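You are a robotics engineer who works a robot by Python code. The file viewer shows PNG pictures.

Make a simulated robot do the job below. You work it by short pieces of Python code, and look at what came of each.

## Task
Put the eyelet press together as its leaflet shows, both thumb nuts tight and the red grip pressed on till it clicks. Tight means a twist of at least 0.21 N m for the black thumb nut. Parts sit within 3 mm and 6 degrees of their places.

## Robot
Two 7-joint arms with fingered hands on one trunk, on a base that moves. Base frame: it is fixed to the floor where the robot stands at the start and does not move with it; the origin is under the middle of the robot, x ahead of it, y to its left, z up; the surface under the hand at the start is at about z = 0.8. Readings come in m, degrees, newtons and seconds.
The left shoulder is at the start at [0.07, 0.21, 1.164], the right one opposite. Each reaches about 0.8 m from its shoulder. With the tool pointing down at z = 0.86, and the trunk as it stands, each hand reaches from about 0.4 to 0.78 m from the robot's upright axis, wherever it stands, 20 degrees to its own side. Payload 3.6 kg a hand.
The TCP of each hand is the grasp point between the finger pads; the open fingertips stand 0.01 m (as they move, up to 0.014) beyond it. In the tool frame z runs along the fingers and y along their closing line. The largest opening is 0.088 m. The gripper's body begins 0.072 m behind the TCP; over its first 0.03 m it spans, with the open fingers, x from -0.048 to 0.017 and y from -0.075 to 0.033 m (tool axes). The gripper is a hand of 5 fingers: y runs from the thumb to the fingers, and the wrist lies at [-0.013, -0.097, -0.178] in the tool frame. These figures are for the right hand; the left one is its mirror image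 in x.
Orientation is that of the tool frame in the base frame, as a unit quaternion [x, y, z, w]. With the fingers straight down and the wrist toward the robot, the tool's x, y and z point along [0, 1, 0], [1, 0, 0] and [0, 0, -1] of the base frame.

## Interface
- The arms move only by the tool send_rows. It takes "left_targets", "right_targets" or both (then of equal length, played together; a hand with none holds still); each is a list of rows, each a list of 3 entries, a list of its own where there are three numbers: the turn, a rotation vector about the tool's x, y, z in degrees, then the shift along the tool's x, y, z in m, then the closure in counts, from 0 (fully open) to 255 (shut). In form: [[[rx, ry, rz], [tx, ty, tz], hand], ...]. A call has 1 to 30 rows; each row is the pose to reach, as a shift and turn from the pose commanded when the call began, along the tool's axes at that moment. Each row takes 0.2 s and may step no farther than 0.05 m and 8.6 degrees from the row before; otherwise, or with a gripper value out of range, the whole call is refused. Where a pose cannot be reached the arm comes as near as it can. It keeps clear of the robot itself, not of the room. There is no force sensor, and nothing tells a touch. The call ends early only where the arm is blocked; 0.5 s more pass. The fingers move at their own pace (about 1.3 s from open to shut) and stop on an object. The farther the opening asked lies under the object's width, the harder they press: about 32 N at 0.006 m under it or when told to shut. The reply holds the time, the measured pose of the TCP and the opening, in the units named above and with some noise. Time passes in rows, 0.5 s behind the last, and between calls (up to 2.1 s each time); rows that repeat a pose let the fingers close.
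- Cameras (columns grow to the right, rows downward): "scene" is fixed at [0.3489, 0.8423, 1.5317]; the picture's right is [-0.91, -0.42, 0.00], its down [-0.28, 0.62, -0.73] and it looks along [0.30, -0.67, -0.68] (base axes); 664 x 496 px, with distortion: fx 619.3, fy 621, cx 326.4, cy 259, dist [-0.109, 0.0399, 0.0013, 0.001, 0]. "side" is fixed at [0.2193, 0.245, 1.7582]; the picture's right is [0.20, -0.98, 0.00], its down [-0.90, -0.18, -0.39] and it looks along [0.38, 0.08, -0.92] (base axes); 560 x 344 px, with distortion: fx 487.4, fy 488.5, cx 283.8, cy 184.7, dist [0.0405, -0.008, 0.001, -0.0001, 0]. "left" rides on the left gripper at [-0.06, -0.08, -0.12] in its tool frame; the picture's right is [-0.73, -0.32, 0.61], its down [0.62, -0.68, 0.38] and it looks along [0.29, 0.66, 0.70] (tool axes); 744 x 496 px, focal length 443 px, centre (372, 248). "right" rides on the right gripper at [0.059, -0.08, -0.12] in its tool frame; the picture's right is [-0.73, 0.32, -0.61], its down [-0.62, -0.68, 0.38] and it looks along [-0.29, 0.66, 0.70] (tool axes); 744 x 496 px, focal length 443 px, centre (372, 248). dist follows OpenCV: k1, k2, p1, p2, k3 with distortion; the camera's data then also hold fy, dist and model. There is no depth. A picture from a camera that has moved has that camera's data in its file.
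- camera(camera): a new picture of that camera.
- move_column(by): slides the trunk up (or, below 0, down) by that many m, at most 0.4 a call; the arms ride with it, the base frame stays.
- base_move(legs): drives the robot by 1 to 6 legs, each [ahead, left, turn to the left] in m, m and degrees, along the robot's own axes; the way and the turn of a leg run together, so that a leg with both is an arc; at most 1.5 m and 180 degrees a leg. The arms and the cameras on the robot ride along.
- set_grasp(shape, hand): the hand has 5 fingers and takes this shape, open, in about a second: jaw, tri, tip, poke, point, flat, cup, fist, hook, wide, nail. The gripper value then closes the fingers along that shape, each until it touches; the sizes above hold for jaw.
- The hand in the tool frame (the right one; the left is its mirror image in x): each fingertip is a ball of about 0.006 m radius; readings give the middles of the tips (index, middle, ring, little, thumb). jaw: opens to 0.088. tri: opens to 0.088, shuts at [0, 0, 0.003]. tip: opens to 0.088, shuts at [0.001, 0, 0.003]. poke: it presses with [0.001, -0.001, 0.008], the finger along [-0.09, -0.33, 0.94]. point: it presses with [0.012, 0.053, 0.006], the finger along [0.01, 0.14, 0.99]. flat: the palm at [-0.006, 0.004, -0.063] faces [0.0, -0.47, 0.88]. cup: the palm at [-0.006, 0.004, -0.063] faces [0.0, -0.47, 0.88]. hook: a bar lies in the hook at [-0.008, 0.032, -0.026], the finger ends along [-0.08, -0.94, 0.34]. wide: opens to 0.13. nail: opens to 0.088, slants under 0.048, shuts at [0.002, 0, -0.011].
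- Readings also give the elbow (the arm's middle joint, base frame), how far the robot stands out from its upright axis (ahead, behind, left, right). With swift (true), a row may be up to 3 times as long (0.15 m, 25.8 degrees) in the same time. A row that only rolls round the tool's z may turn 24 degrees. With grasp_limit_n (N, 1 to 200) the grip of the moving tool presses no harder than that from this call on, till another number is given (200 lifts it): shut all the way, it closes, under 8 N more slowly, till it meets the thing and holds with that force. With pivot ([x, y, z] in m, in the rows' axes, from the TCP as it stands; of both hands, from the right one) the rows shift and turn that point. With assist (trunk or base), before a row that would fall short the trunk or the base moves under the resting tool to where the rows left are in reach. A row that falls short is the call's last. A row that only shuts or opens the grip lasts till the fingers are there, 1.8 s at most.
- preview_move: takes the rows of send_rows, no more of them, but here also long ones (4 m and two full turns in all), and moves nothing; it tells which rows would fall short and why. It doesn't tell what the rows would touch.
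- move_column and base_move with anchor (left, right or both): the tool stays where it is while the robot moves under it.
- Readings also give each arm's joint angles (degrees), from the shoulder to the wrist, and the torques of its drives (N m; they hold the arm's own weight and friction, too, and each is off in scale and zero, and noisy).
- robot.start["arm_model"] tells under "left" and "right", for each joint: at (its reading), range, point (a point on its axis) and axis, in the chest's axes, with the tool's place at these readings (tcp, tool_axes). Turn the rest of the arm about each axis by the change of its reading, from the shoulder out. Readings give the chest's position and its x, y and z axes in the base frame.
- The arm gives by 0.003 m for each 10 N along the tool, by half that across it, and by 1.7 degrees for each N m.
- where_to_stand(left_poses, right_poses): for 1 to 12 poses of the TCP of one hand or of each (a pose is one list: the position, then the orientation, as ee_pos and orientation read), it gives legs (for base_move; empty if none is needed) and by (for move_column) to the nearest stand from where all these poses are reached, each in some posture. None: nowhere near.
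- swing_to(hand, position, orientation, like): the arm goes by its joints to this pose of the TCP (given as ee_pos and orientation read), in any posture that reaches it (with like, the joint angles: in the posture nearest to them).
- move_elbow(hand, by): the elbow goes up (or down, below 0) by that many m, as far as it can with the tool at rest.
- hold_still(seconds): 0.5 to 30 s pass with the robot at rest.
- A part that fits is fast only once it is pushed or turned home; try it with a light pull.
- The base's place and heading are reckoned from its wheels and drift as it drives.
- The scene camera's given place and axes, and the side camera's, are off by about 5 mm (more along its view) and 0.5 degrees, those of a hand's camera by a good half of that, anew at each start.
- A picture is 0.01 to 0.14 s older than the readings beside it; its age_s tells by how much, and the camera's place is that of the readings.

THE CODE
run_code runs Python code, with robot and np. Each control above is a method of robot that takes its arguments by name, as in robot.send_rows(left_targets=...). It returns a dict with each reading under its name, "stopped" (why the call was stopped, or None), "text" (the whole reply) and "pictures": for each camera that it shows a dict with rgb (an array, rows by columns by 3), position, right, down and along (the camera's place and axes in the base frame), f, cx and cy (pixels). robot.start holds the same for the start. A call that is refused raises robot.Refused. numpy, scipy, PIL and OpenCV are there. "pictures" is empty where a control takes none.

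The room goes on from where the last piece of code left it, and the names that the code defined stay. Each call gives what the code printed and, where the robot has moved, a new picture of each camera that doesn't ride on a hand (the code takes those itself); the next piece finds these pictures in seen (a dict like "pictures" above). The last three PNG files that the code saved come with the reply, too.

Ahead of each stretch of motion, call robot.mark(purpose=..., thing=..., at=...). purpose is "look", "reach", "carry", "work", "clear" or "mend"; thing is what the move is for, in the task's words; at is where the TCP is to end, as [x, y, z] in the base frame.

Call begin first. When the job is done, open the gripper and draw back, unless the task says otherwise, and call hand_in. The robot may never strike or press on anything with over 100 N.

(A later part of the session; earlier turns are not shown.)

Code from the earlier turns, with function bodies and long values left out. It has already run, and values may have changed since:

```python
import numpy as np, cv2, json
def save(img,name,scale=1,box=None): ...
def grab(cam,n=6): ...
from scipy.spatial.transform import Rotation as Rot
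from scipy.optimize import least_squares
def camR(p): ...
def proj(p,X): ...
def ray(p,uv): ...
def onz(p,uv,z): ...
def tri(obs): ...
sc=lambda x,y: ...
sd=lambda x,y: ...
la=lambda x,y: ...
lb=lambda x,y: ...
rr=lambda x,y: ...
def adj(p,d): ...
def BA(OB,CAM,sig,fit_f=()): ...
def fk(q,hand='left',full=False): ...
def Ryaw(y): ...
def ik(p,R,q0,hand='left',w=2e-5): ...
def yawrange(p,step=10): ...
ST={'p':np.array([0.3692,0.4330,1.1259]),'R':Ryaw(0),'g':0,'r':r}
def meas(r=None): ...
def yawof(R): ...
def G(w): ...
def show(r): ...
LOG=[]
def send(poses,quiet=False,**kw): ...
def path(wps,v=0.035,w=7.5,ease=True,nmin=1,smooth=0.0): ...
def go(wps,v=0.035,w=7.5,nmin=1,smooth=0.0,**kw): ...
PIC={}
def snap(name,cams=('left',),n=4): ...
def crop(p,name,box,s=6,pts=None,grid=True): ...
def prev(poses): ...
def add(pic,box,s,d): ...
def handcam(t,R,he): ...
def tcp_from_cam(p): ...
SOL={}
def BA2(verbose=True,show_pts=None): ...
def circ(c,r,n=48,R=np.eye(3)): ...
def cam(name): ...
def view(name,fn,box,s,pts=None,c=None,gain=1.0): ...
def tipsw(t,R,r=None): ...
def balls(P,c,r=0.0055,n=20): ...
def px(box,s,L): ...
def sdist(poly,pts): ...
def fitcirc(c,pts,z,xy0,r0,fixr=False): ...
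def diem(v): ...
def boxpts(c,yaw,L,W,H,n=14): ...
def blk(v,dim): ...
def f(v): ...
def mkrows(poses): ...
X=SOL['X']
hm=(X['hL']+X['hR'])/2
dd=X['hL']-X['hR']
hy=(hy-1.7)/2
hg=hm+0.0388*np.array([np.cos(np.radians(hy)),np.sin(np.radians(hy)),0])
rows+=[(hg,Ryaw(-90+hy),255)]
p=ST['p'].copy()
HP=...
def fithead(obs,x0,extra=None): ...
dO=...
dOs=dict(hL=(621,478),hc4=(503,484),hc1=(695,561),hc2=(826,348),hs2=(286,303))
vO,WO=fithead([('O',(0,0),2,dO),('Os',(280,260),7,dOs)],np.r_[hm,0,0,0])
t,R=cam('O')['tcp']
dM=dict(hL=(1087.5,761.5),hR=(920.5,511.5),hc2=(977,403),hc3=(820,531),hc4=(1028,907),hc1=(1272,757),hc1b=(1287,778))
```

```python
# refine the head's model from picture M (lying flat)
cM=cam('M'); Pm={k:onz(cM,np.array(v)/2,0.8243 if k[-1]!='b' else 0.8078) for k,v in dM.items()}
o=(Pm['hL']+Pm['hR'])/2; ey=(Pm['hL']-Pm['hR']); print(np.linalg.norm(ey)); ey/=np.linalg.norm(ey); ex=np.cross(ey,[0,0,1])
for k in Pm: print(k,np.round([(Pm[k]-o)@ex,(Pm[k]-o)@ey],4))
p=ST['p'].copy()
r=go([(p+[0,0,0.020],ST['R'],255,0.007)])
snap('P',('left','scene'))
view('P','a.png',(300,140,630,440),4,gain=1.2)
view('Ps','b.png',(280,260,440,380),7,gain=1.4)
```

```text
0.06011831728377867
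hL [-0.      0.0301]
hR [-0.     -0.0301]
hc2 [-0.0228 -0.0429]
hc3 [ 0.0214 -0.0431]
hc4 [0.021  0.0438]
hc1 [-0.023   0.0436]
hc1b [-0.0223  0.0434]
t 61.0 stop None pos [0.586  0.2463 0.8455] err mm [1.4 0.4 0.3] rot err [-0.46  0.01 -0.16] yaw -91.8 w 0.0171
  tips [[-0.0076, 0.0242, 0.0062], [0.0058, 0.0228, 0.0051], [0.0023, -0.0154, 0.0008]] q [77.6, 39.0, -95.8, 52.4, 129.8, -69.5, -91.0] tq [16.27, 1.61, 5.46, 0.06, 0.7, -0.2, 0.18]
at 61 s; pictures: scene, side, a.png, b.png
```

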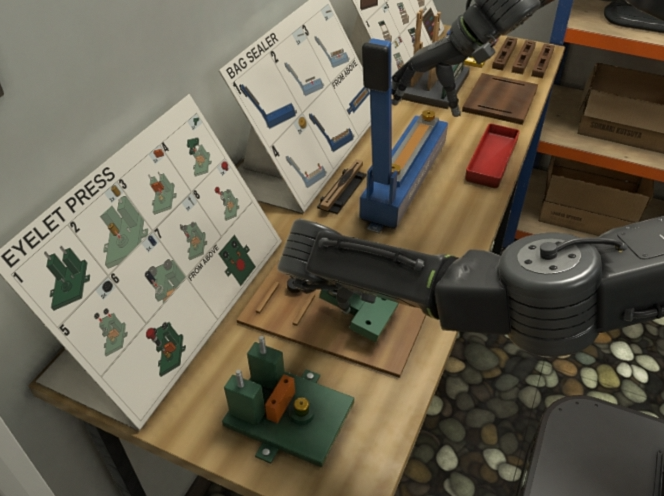

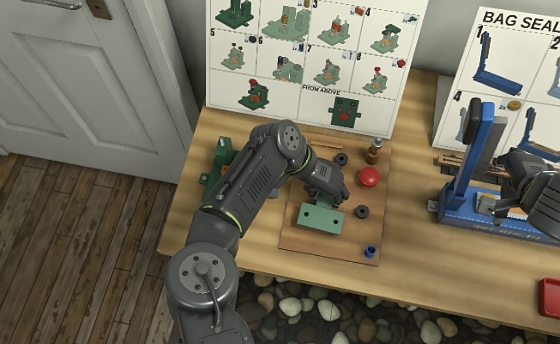

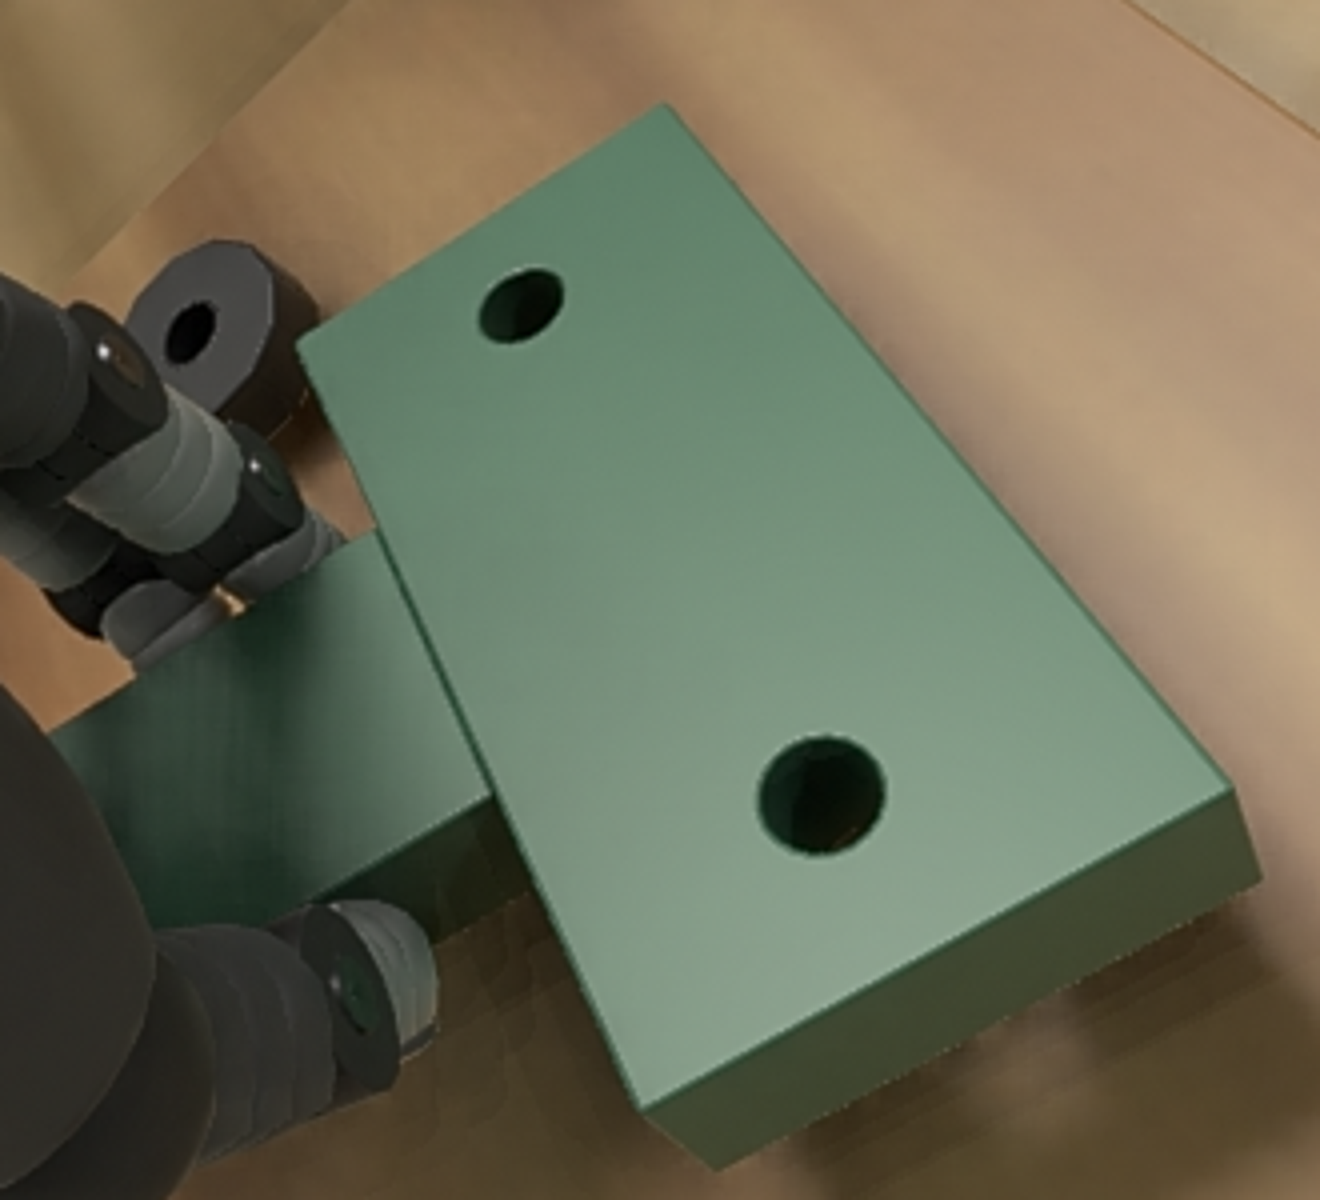

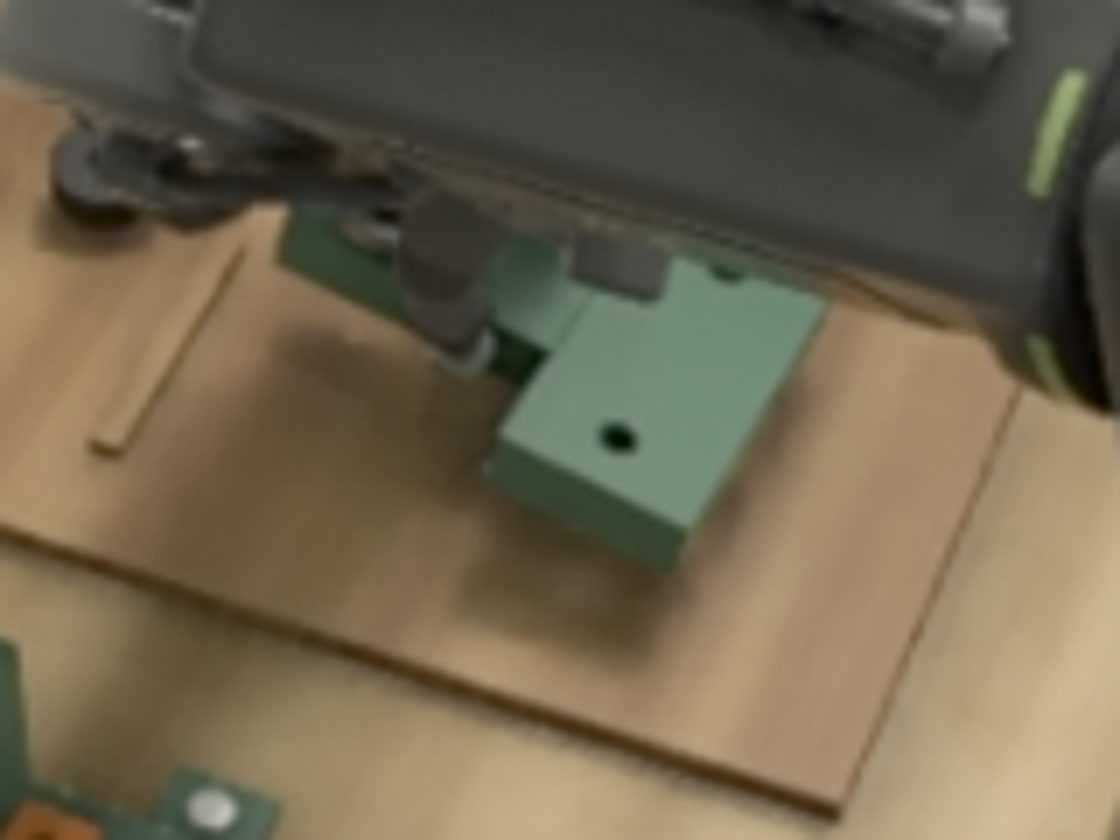

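```python
HP.update(hc1=[-.0226,.0434,0],hc2=[-.0226,-.0434,0],hc3=[.0212,-.0434,0],hc4=[.0212,.0434,0],hc1b=[-.0226,.0434,-.016],hc4b=[.0212,.0434,-.016])
dOs.pop('hs2')
vO,WO=fithead([('O',(0,0),2,dO),('Os',(280,260),7,dOs)],np.r_[hm,0,0,0])
dP=dict(hL=(822,796),hR=(521,305),hc2=(666,101),hc3=(298,345),hc4=(641,1108),hc1=(1231,786),hc1b=(1262,880),hc4b=(716,1170))
dPs=dict(hL=(618,437),hc4=(499,434),hc1=(688,527),hc2=(828,303))
vP,WP=fithead([('P',(300,140),4,dP),('Ps',(280,260),7,dPs)],vO)
print(WP(['hc1b','hc2','hc3','hs2']))
print(np.array([l[2]['left_joint torques'] for l in LOG[-4:]]))
```

```text
pos [0.5459 0.2399 0.829 ] rpy [ 4.79 -3.64 -2.07] res [ -1.    1.2   0.3   0.5   0.2   2.2   1.7   1.2  -0.5  -0.8   2.4  -0.6  -1.    3.    1.   -1.5   1.3  -1.3   2.1  -2.7   1.1  -2.1   8.1 -17.9]
pos [0.5461 0.2436 0.8437] rpy [  5.31 -10.46  -3.07] res [-1.5  0.4 -0.5  1.  -0.4  2.2  1.4 -2.  -0.3 -1.3  0.  -0.6  0.3  1.6  1.6  1.2  0.4  1.1  1.6 -0.4  0.9  1.2  5.8 -9.4]
[[0.5284 0.2893 0.8279]
 [0.5223 0.2016 0.8357]
 [0.5653 0.1993 0.8436]
 [0.6321 0.2546 0.861 ]]
[[14.69  0.66  4.75 -0.14  0.41 -0.09  0.06]
 [14.57  2.16  4.11  0.04  0.26 -0.05  0.1 ]
 [15.76  1.03  4.93 -0.08  0.59 -0.19  0.1 ]
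 [16.27  1.61  5.46  0.06  0.7  -0.2   0.18]]
at 61 s; pictures: none, as the robot has not moved
```

```python
snap('P2',('left',))
d=np.abs(PIC['P2']['rgb']-PIC['P']['rgb']).mean(2); print(d.mean(),d.max(),PIC['P2']['position'],PIC['P']['position'])
view('P2','a.png',(300,140,630,440),4,[WP(list(HP))],gain=1.2)
t,R=cam('P')['tcp']
Rh=R.T@Rot.from_rotvec(vP[3:6]).as_matrix(); ph=R.T@(vP[:3]-t)
X=SOL['X']; sm=(X['studLt']+X['studRt'])/2; dd=X['studLt']-X['studRt']; sy=np.degrees(np.arctan2(-dd[0],dd[1])); print(sm,sy)
def handfor(zhead,xy=None,yaw=None):
    Rw=Rot.from_euler('z',180+(sy if yaw is None else yaw),degrees=True).as_matrix(); Rt=Rw@Rh.T
    c=np.r_[sm[:2] if xy is None else xy,zhead]; return c-Rt@ph,Rt
print(handfor(0.894))
_=prev([([0.585,0.25,0.9],Ryaw(-80)),([0.58,0.33,0.94],Ryaw(0)),handfor(0.94),handfor(0.894)])
```

```text
3.127879442348826 8.833333333333334 [0.531  0.3279 0.9645] [0.531  0.3279 0.9645]
[0.6477 0.435  0.9078] 0.0273066602712933
(array([0.6084, 0.4306, 0.8881]), array([[-0.9832, -0.0231,  0.1812],
       [-0.0051,  0.9951,  0.0991],
       [-0.1826,  0.0965, -0.9784]]))
every row is in reach
left fingertips at the last pose, as now bent (base frame): [[0.616, 0.456, 0.886], [0.603, 0.454, 0.884], [0.578, 0.421, 0.938], [0.567, 0.42, 0.94], [0.607, 0.416, 0.885]]
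at 61 s; pictures: scene, side, a.png
```

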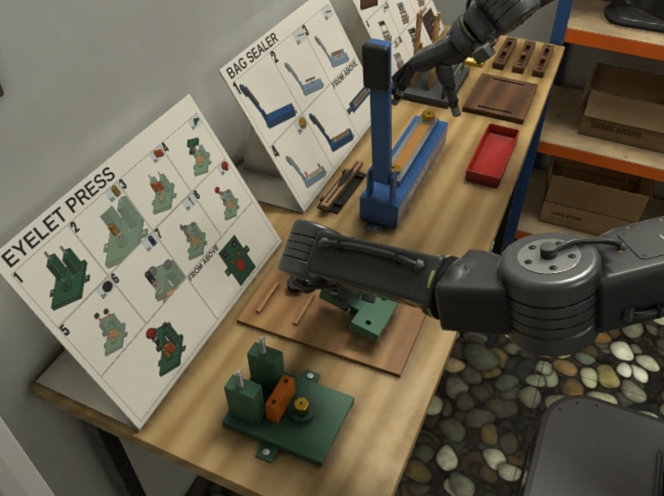

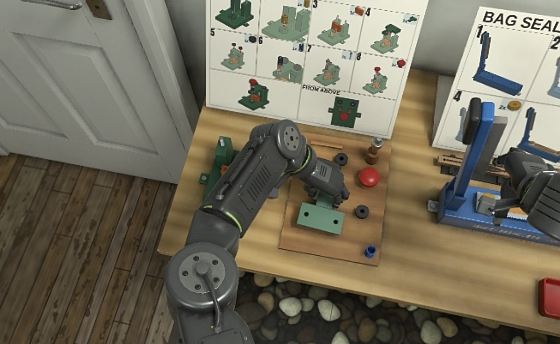

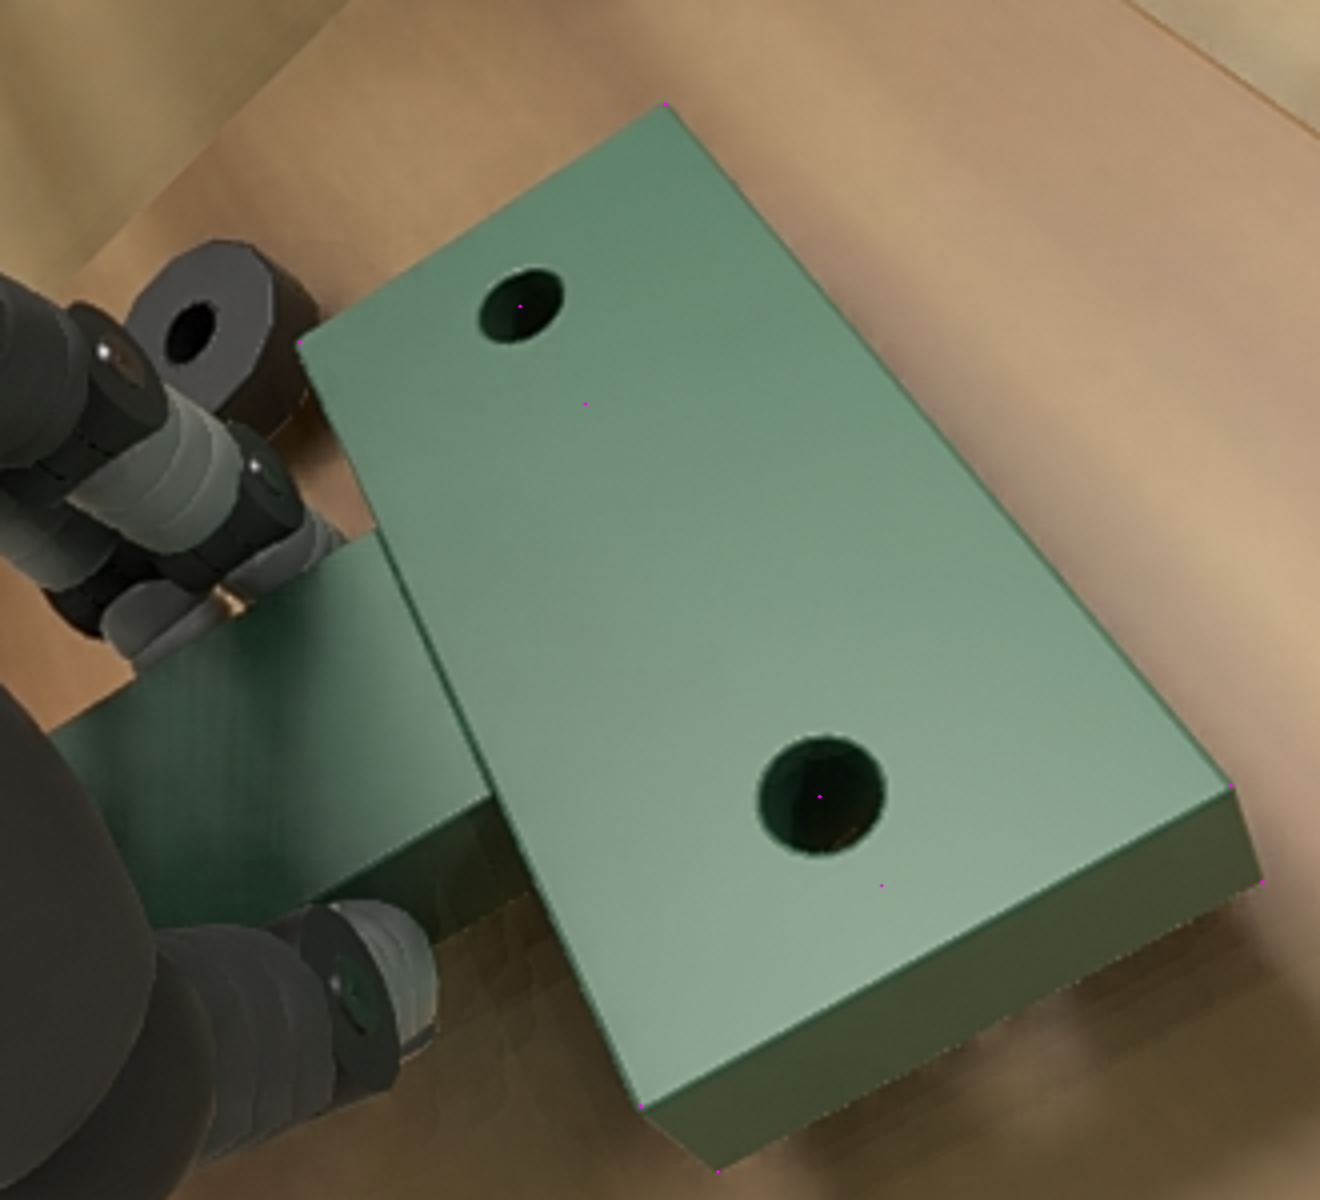

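```python
pa_,Ra=handfor(0.954); pb_,Rb=handfor(0.9335)
tilt=Ryaw(90).T@Ra
def Rt(y,u): return Ryaw(y)@Rot.from_rotvec(u*Rot.from_matrix(tilt).as_rotvec()).as_matrix()
wps=[([0.582,0.252,0.895],Rt(-80,0.4),255,0.02),([0.575,0.33,0.948],Rt(0,1),255,0.025),(pa_,Ra,255,0.025),(pb_,Rb,255,0.008)]
rows=path(wps,w=7.5,smooth=0.8); print(len(rows))
pv=robot.preview_move(left_targets=mkrows(rows)); print(pv['text'])
if 'every row' in pv['text']:
    r=send(rows)
    snap('Q',('left','scene','side'))
    view('Q','a.png',(300,140,630,440),4,[WP(list(HP))*0],gain=1.2)
    view('Qs','b.png',(190,290,350,450),7,gain=1.4)
    view('Q','c.png',(0,0,744,496),2,[SOL['X'][k][None] for k in SOL['X']],gain=1.1)
```

```text
29
every row is in reach
left fingertips at the last pose, as now bent (base frame): [[0.616, 0.456, 0.925], [0.603, 0.454, 0.924], [0.578, 0.421, 0.977], [0.567, 0.42, 0.979], [0.607, 0.416, 0.925]]
t 67.3 stop None pos [0.6083 0.4295 0.9276] err mm [-0.1 -1.1  0. ] rot err [-0.24  0.06 -0.14] yaw 91.2 w 0.0348
  tips [[-0.0076, 0.0242, 0.0062], [0.0069, 0.0225, 0.004], [-0.0016, -0.015, 0.0019]] q [107.3, 41.3, -134.6, 75.6, 69.7, -78.3, 133.2] tq [15.03, -2.72, 4.99, -2.67, -0.78, -0.32, 0.16]
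at 67 s; pictures: scene, side, a.png, b.png, c.png
```

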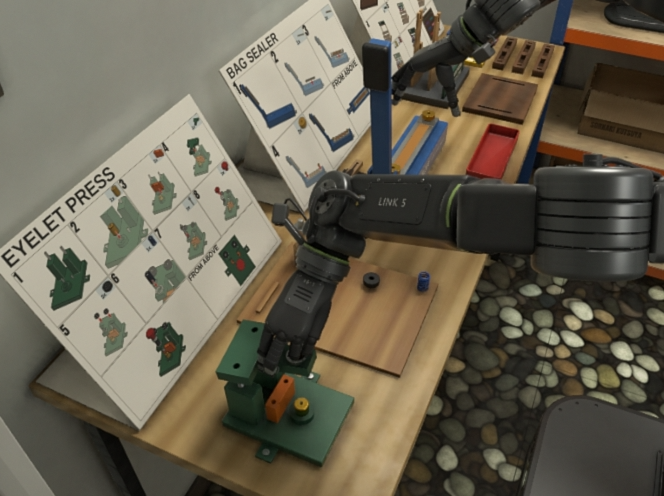

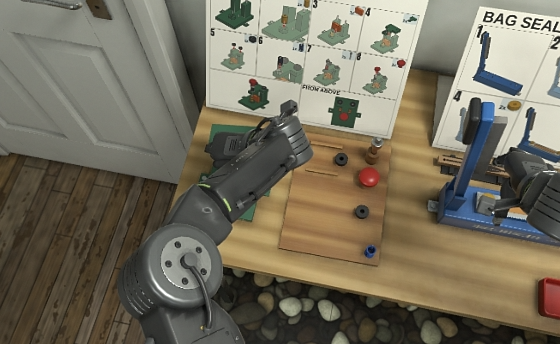

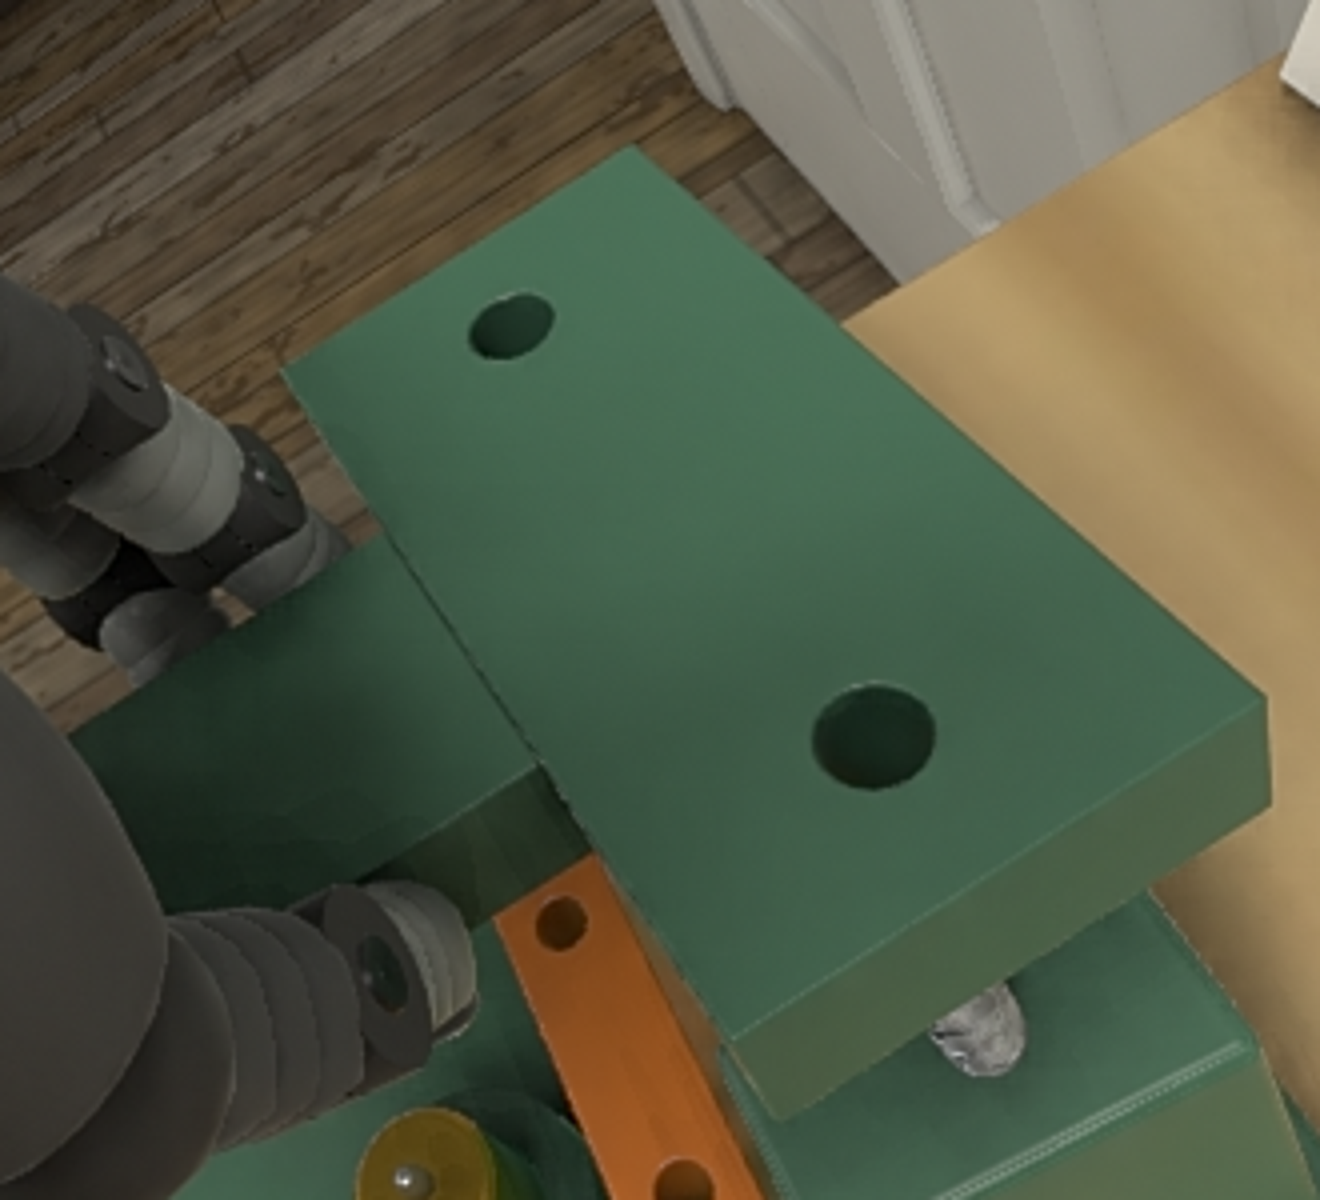

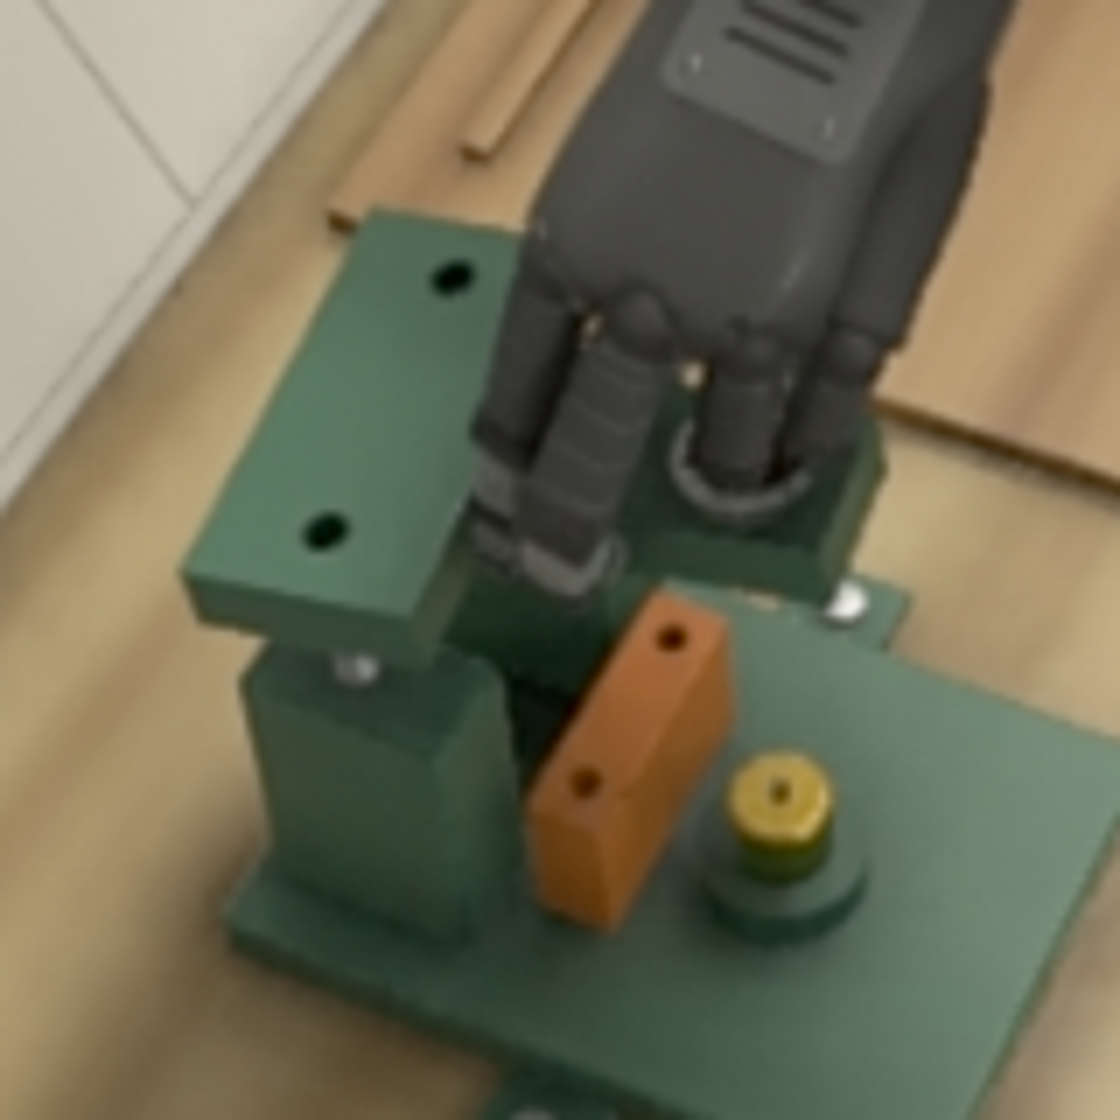

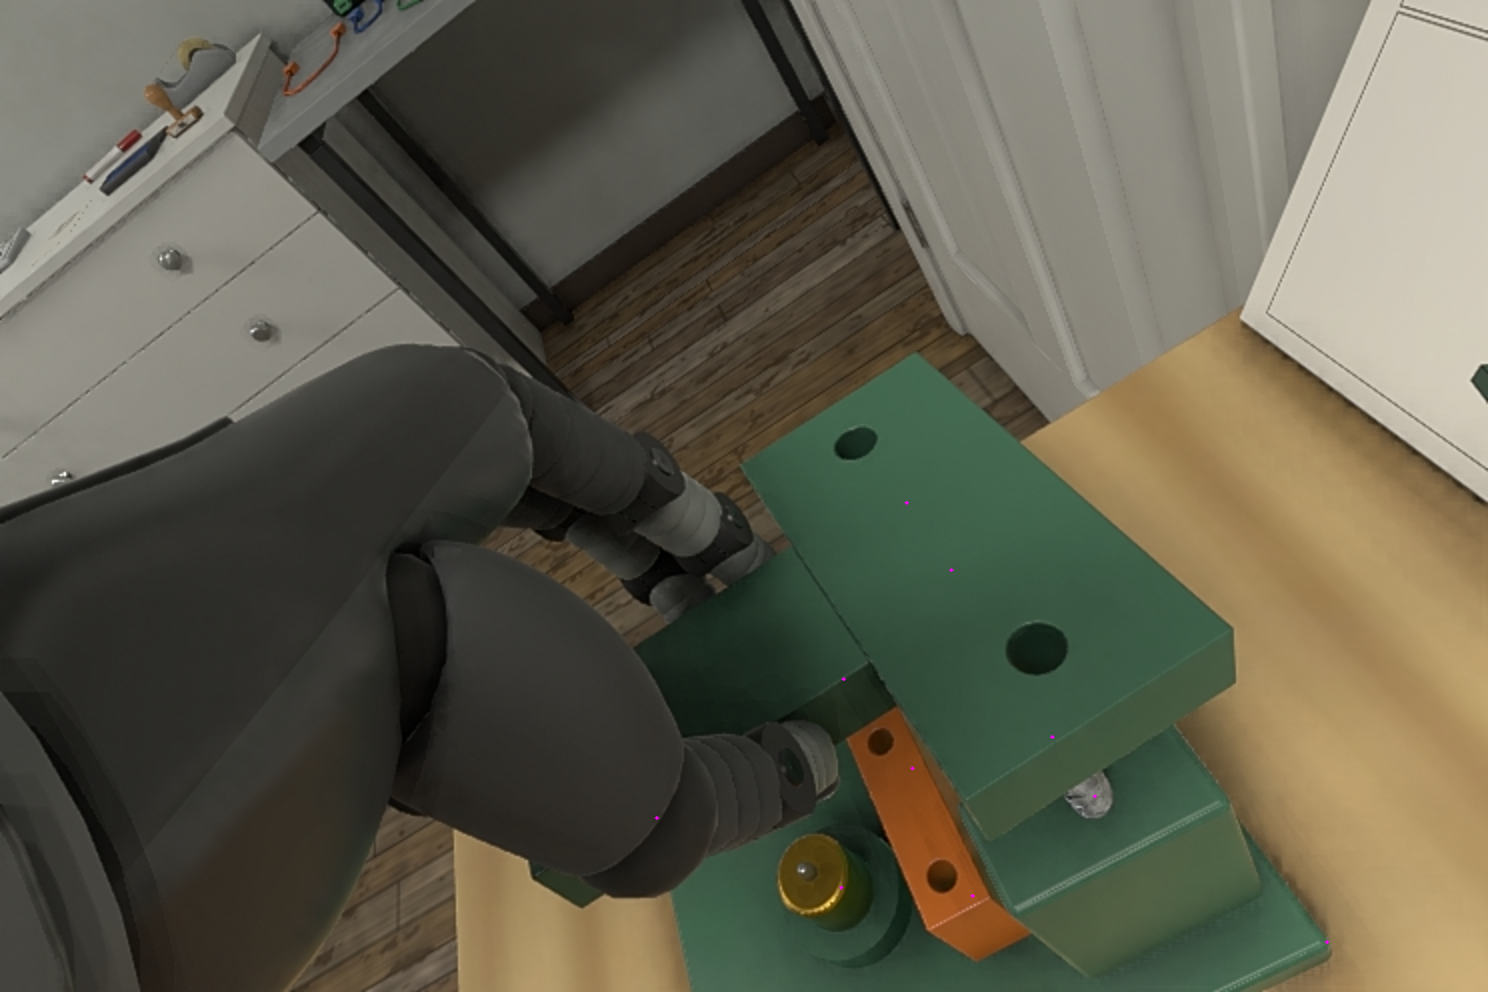

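```python
dQ=dict(hL=(874,736),hR=(512,326),hc2=(633,143),hc3=(282,369),hc4=(732,1041),hc1=(1267,694),hc1b=(1273,805),hc4b=(781,1120))
dQs=dict(hR=(325,531),hL=(452,277),hc2=(182,572),hc3=(413,614),hc1=(374,209))
vQ,WQ=fithead([('Q',(300,140),4,dQ),('Qs',(190,290),7,dQs)],np.r_[sm[:2],0.93,0,0,np.pi*0.99])
print(WQ(['hLb','hRb','hL','hR','ring']),X['studRt'],X['studLt'])
t,R=cam('Q')['tcp']
Rh2=R.T@Rot.from_rotvec(vQ[3:6]).as_matrix(); ph2=R.T@(vQ[:3]-t); print(ph,ph2,np.degrees(Rot.from_matrix(Rh2@Rh.T).as_rotvec()))
Rh,ph=Rh2,ph2
print(handfor(0.894))
_=prev([handfor(0.93),handfor(0.894)])
```

```text
pos [0.6494 0.4387 0.9275] rpy [   0.45   -6.32 -172.98] res [-0.5  1.8 -0.8  0.2 -0.7  1.5  2.8  0.2  2.1 -3.5 -3.5  1.  -2.2  0.5  2.7 -0.6  0.9 -2.4  1.5 -1.9 -0.5 -4.  -2.1 -3.  -0.4 -3.1]
[[0.6514 0.4086 0.9113]
 [0.644  0.4681 0.9108]
 [0.6531 0.4089 0.9277]
 [0.6458 0.4685 0.9272]
 [0.5815 0.4304 0.9391]] [0.6478 0.4051 0.9077] [0.6477 0.4648 0.9078]
[-0.0398  0.004   0.0018] [-0.0405  0.0083  0.0084] [-0.7442  6.8904 -6.504 ]
(array([0.606 , 0.4309, 0.8895]), array([[-0.9505,  0.09  ,  0.2973],
       [ 0.1186,  0.9898,  0.0794],
       [-0.2871,  0.1107, -0.9515]]))
every row is in reach
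left fingertips at the last pose, as now bent (base frame): [[0.617, 0.455, 0.889], [0.603, 0.454, 0.886], [0.569, 0.425, 0.935], [0.559, 0.425, 0.936], [0.607, 0.416, 0.886]]
at 67 s; pictures: scene, side
```

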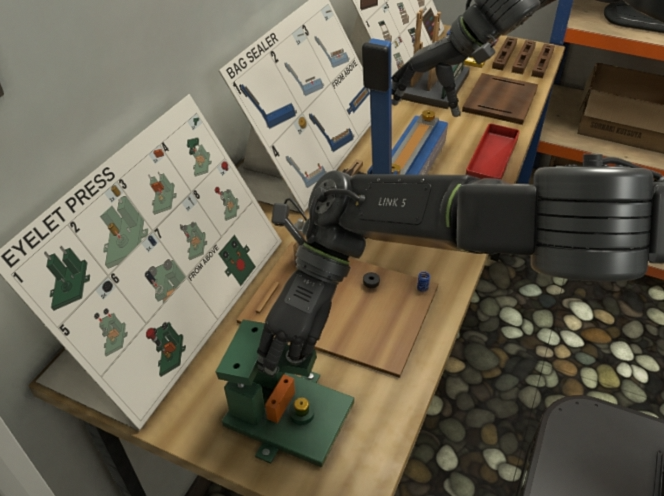

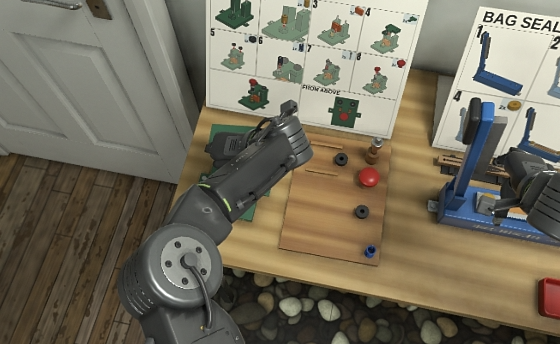

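```python
pb_,Rb=handfor(0.9285)
r=go([(pb_,Rb,255)],v=0.003,w=2.5)
snap('R',('left','scene'),6)
view('R','a.png',(300,140,680,496),3.5,gain=1.2)
view('Rs','b.png',(200,305,330,435),9,gain=1.4)
```

```text
t 68.8 stop None pos [0.6078 0.4301 0.9239] err mm [ 1.8 -0.8 -0.1] rot err [0.2  0.1  0.13] yaw 84.9 w 0.0348
  tips [[-0.0076, 0.0242, 0.0062], [0.0069, 0.0225, 0.004], [-0.0016, -0.015, 0.0019]] q [109.5, 46.5, -136.4, 85.3, 59.2, -72.9, 138.7] tq [14.97, -2.31, 5.04, -1.87, -0.87, -0.29, 0.19]
at 69 s; pictures: scene, side, a.png, b.png
```

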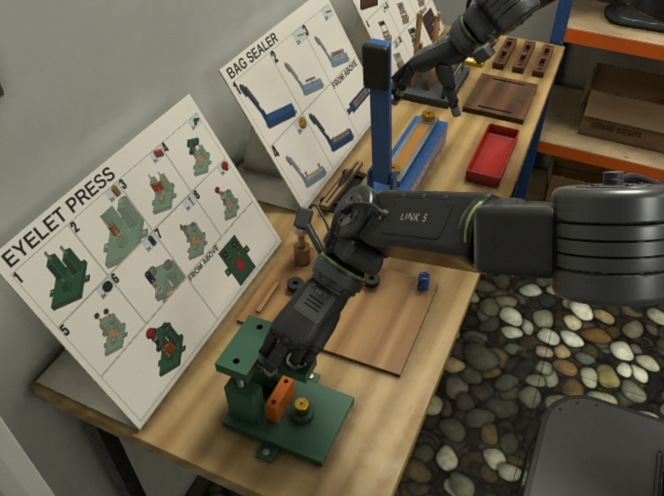

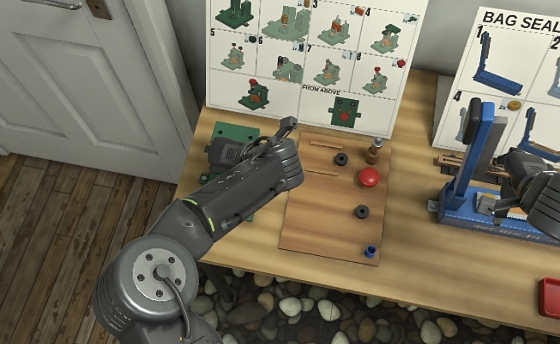

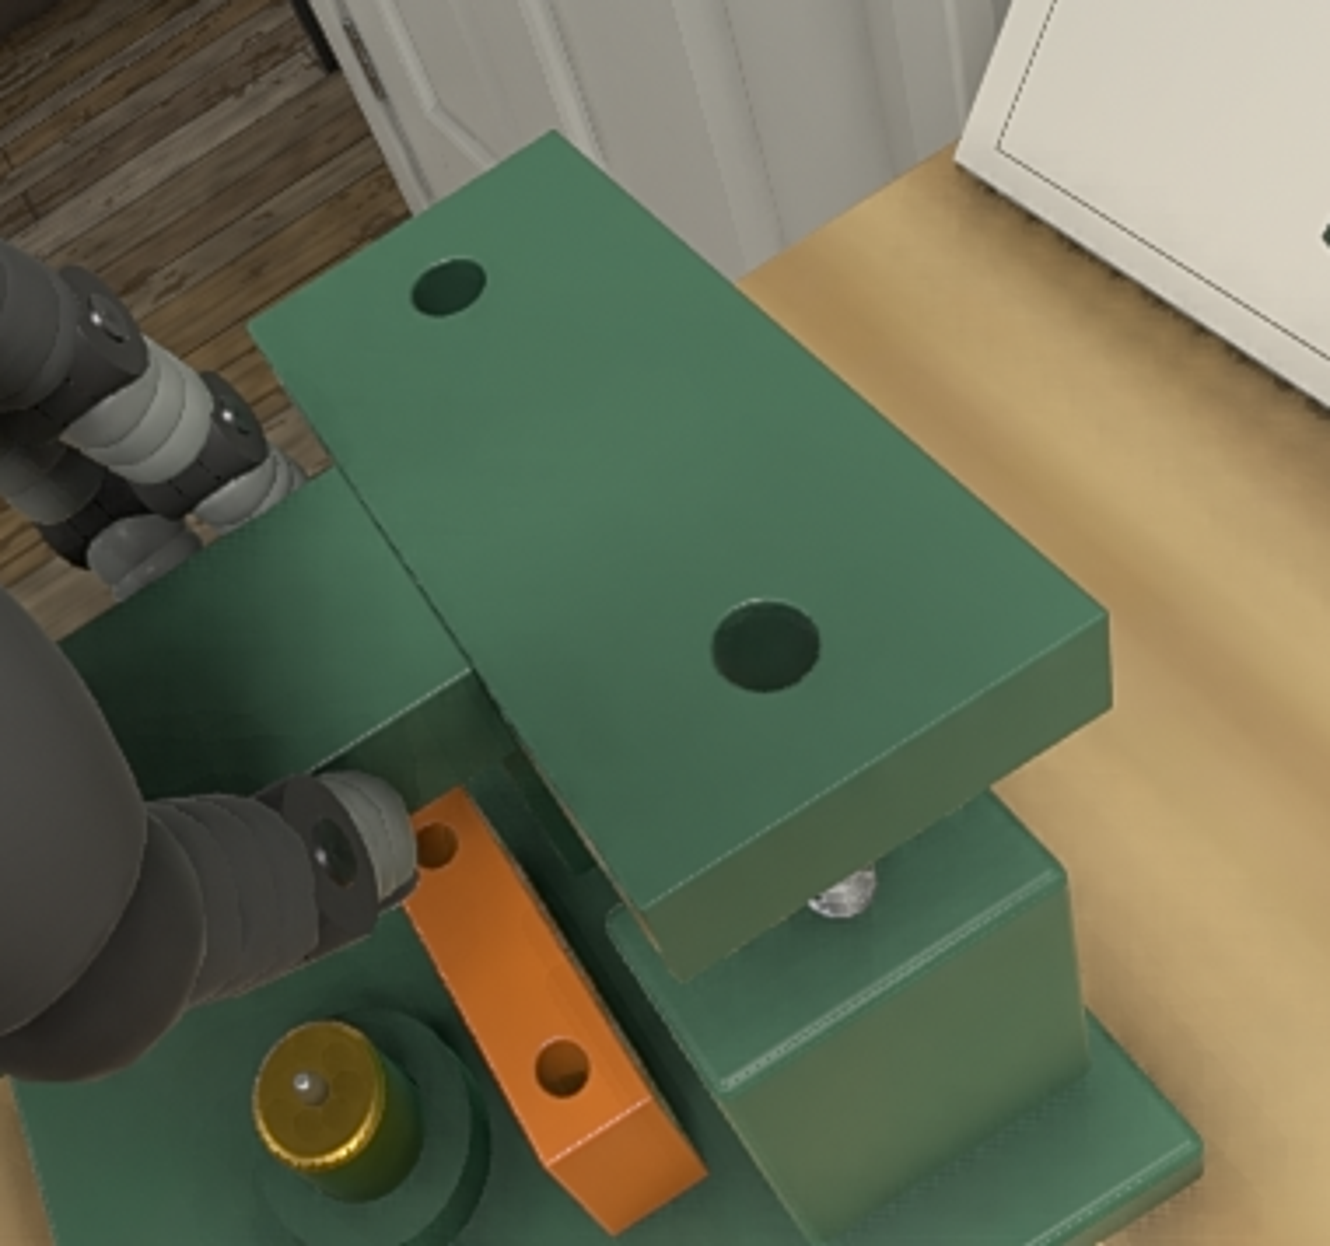

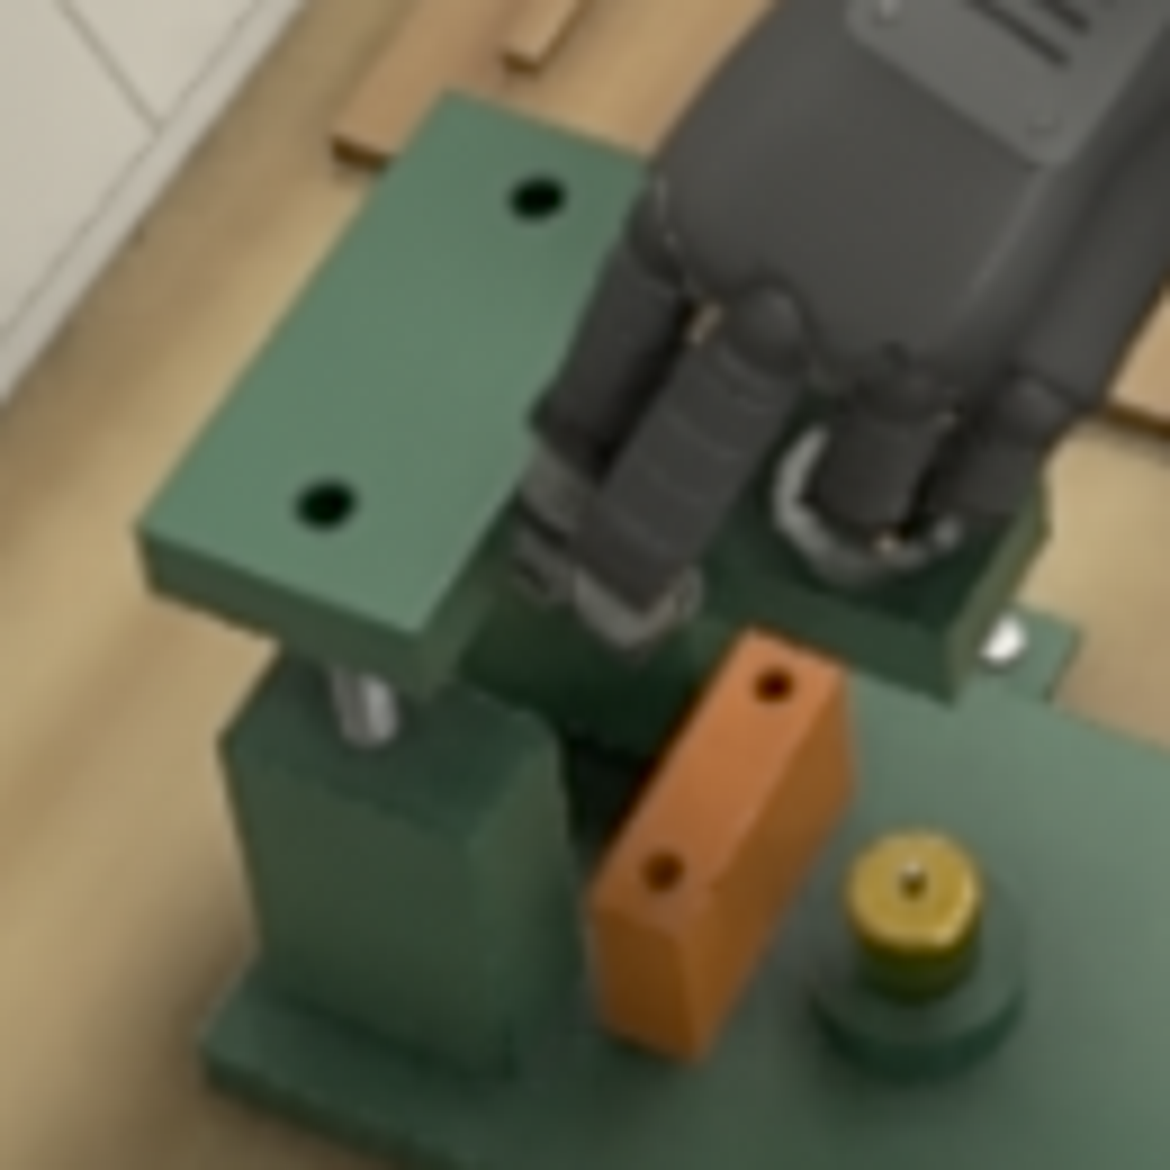

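```python
add('R',(300,140),3.5,dict(sL=(436,845),sR=(562,1068),dpin=(304,1083),studRb=(842,884),so1=(648,1099),so2=(547,1164),lfc=(1001,149)))
add('Q',(0,0),2,dict(sL=(880.5,741.5),sR=(941.5,876),dpin=(803,870),studRb=(1090,795),so1=(988,898),so2=(928,930),lfc=(1268,313)))
add('S0',(200,305),9,dict(sL=(661,871),sR=(774,684),dpin=(911,868)))
add('I',(0,0),2,dict(lfc=(1247,12)))
BA2(verbose=False,show_pts=['sL','sR','dpin','studRb','studLt','studRt','pinL','pinR','lfc']); print(SOL['d']['Q'],SOL['d']['R'])
dR=dict(hL=(766,645),hR=(449,288),hc2=(553,128),hc3=(247,325),hc4=(640,911),hc1=(1108,613),hc1b=(1113,707),hc4b=(684,982))
dRs=dict(hR=(326,504),hL=(537,198),hc2=(137,527),hc3=(418,632),hc1=(450,90))
vR,WR=fithead([('R',(300,140),3.5,dR),('Rs',(200,305),9,dRs)],vQ)
X=SOL['X'];print(WR(['hLb','hRb','ring']),X['studRt'],X['studLt'])
print(tri([(cam('R'),px((300,140),3.5,[(766,645)])[0]),(cam('S0'),px((200,305),9,[(537,198)])[0])]),tri([(cam('R'),px((300,140),3.5,[(449,288)])[0]),(cam('S0'),px((200,305),9,[(326,504)])[0])]))
```

```text
he [-4.6974  0.274  -2.6566] [ 0.174   0.0753 -0.4856]
studLt [0.6478 0.4647 0.9081] {}
studRt [0.6477 0.4051 0.908 ] {'A': [-0.9, -0.4]}
studRb [0.6479 0.4051 0.8779] {'A': [1.2, -0.1], 'Q': [0.8, 0.5]}
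pinL [0.6097 0.4529 0.8281] {}
pinR [0.6098 0.417  0.8283] {}
hc4 [0.5677 0.2913 0.8256] {'A': [0.0, 0.8]}
die [0.6893 0.286  0.8389] {'S0': [-0.3, -1.0]}
trFL [0.7474 0.3201 0.8084] {'A': [0.1, 0.8]}
o2 [0.4958 0.1736 0.8412] {'D0': [0.1, 0.8]}
o4 [0.5517 0.1708 0.8421] {'D0': [-0.8, -0.5]}
sL [0.6096 0.4524 0.8489] {}
sR [0.6096 0.4163 0.8491] {}
dpin [0.5775 0.4348 0.8453] {}
lfc [0.7744 0.5367 0.811 ] {}
[ 0.0006 -0.     -0.0008  0.0023  0.0019  0.0005] [-0.0007 -0.      0.0002 -0.0006 -0.002   0.0004]
pos [0.6486 0.4339 0.929 ] rpy [  -0.03   -0.34 -179.84] res [-1.4  2.6 -1.7 -0.8  0.4  1.   2.  -0.6  1.9 -1.9 -1.9 -1.5 -0.8  1.4  1.3  0.5  0.7 -0.4  0.6 -0.6 -0.2 -1.9 -1.  -1.5 -0.8 -1.6]
[[0.6486 0.4039 0.9125]
 [0.6484 0.4639 0.9125]
 [0.5793 0.4337 0.9334]] [0.6477 0.4051 0.908 ] [0.6478 0.4647 0.9081]
(array([0.6489, 0.4042, 0.9287]), [array([-0.1,  0.2]), array([-0.1, -0. ])]) (array([0.6488, 0.464 , 0.9286]), [array([ 0.1, -0.2]), array([0.1, 0. ])])
at 69 s; pictures: none, as the robot has not moved
```

```python
p=ST['p'].copy()
r=go([(p+[0.0003,0.0002,-0.011],ST['R'],255)],v=0.002)
snap('T',('left','scene'),6)
view('T','a.png',(300,140,680,496),3.5,gain=1.2)
view('Ts','b.png',(200,305,330,435),9,gain=1.4)
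```

```text
t 70.5 stop None pos [0.6085 0.4318 0.9148] err mm [2.2 0.7 1.8] rot err [ 0.08 -0.    0.11] yaw 84.9 w 0.0161
  tips [[-0.0076, 0.0242, 0.0062], [0.0069, 0.0225, 0.004], [0.0002, -0.0148, 0.0018]] q [107.0, 47.0, -134.5, 84.6, 57.5, -72.9, 139.0] tq [13.35, -2.13, 5.12, -1.85, -0.67, -0.31, 0.06]
at 70 s; pictures: scene, side, a.png, b.png
```

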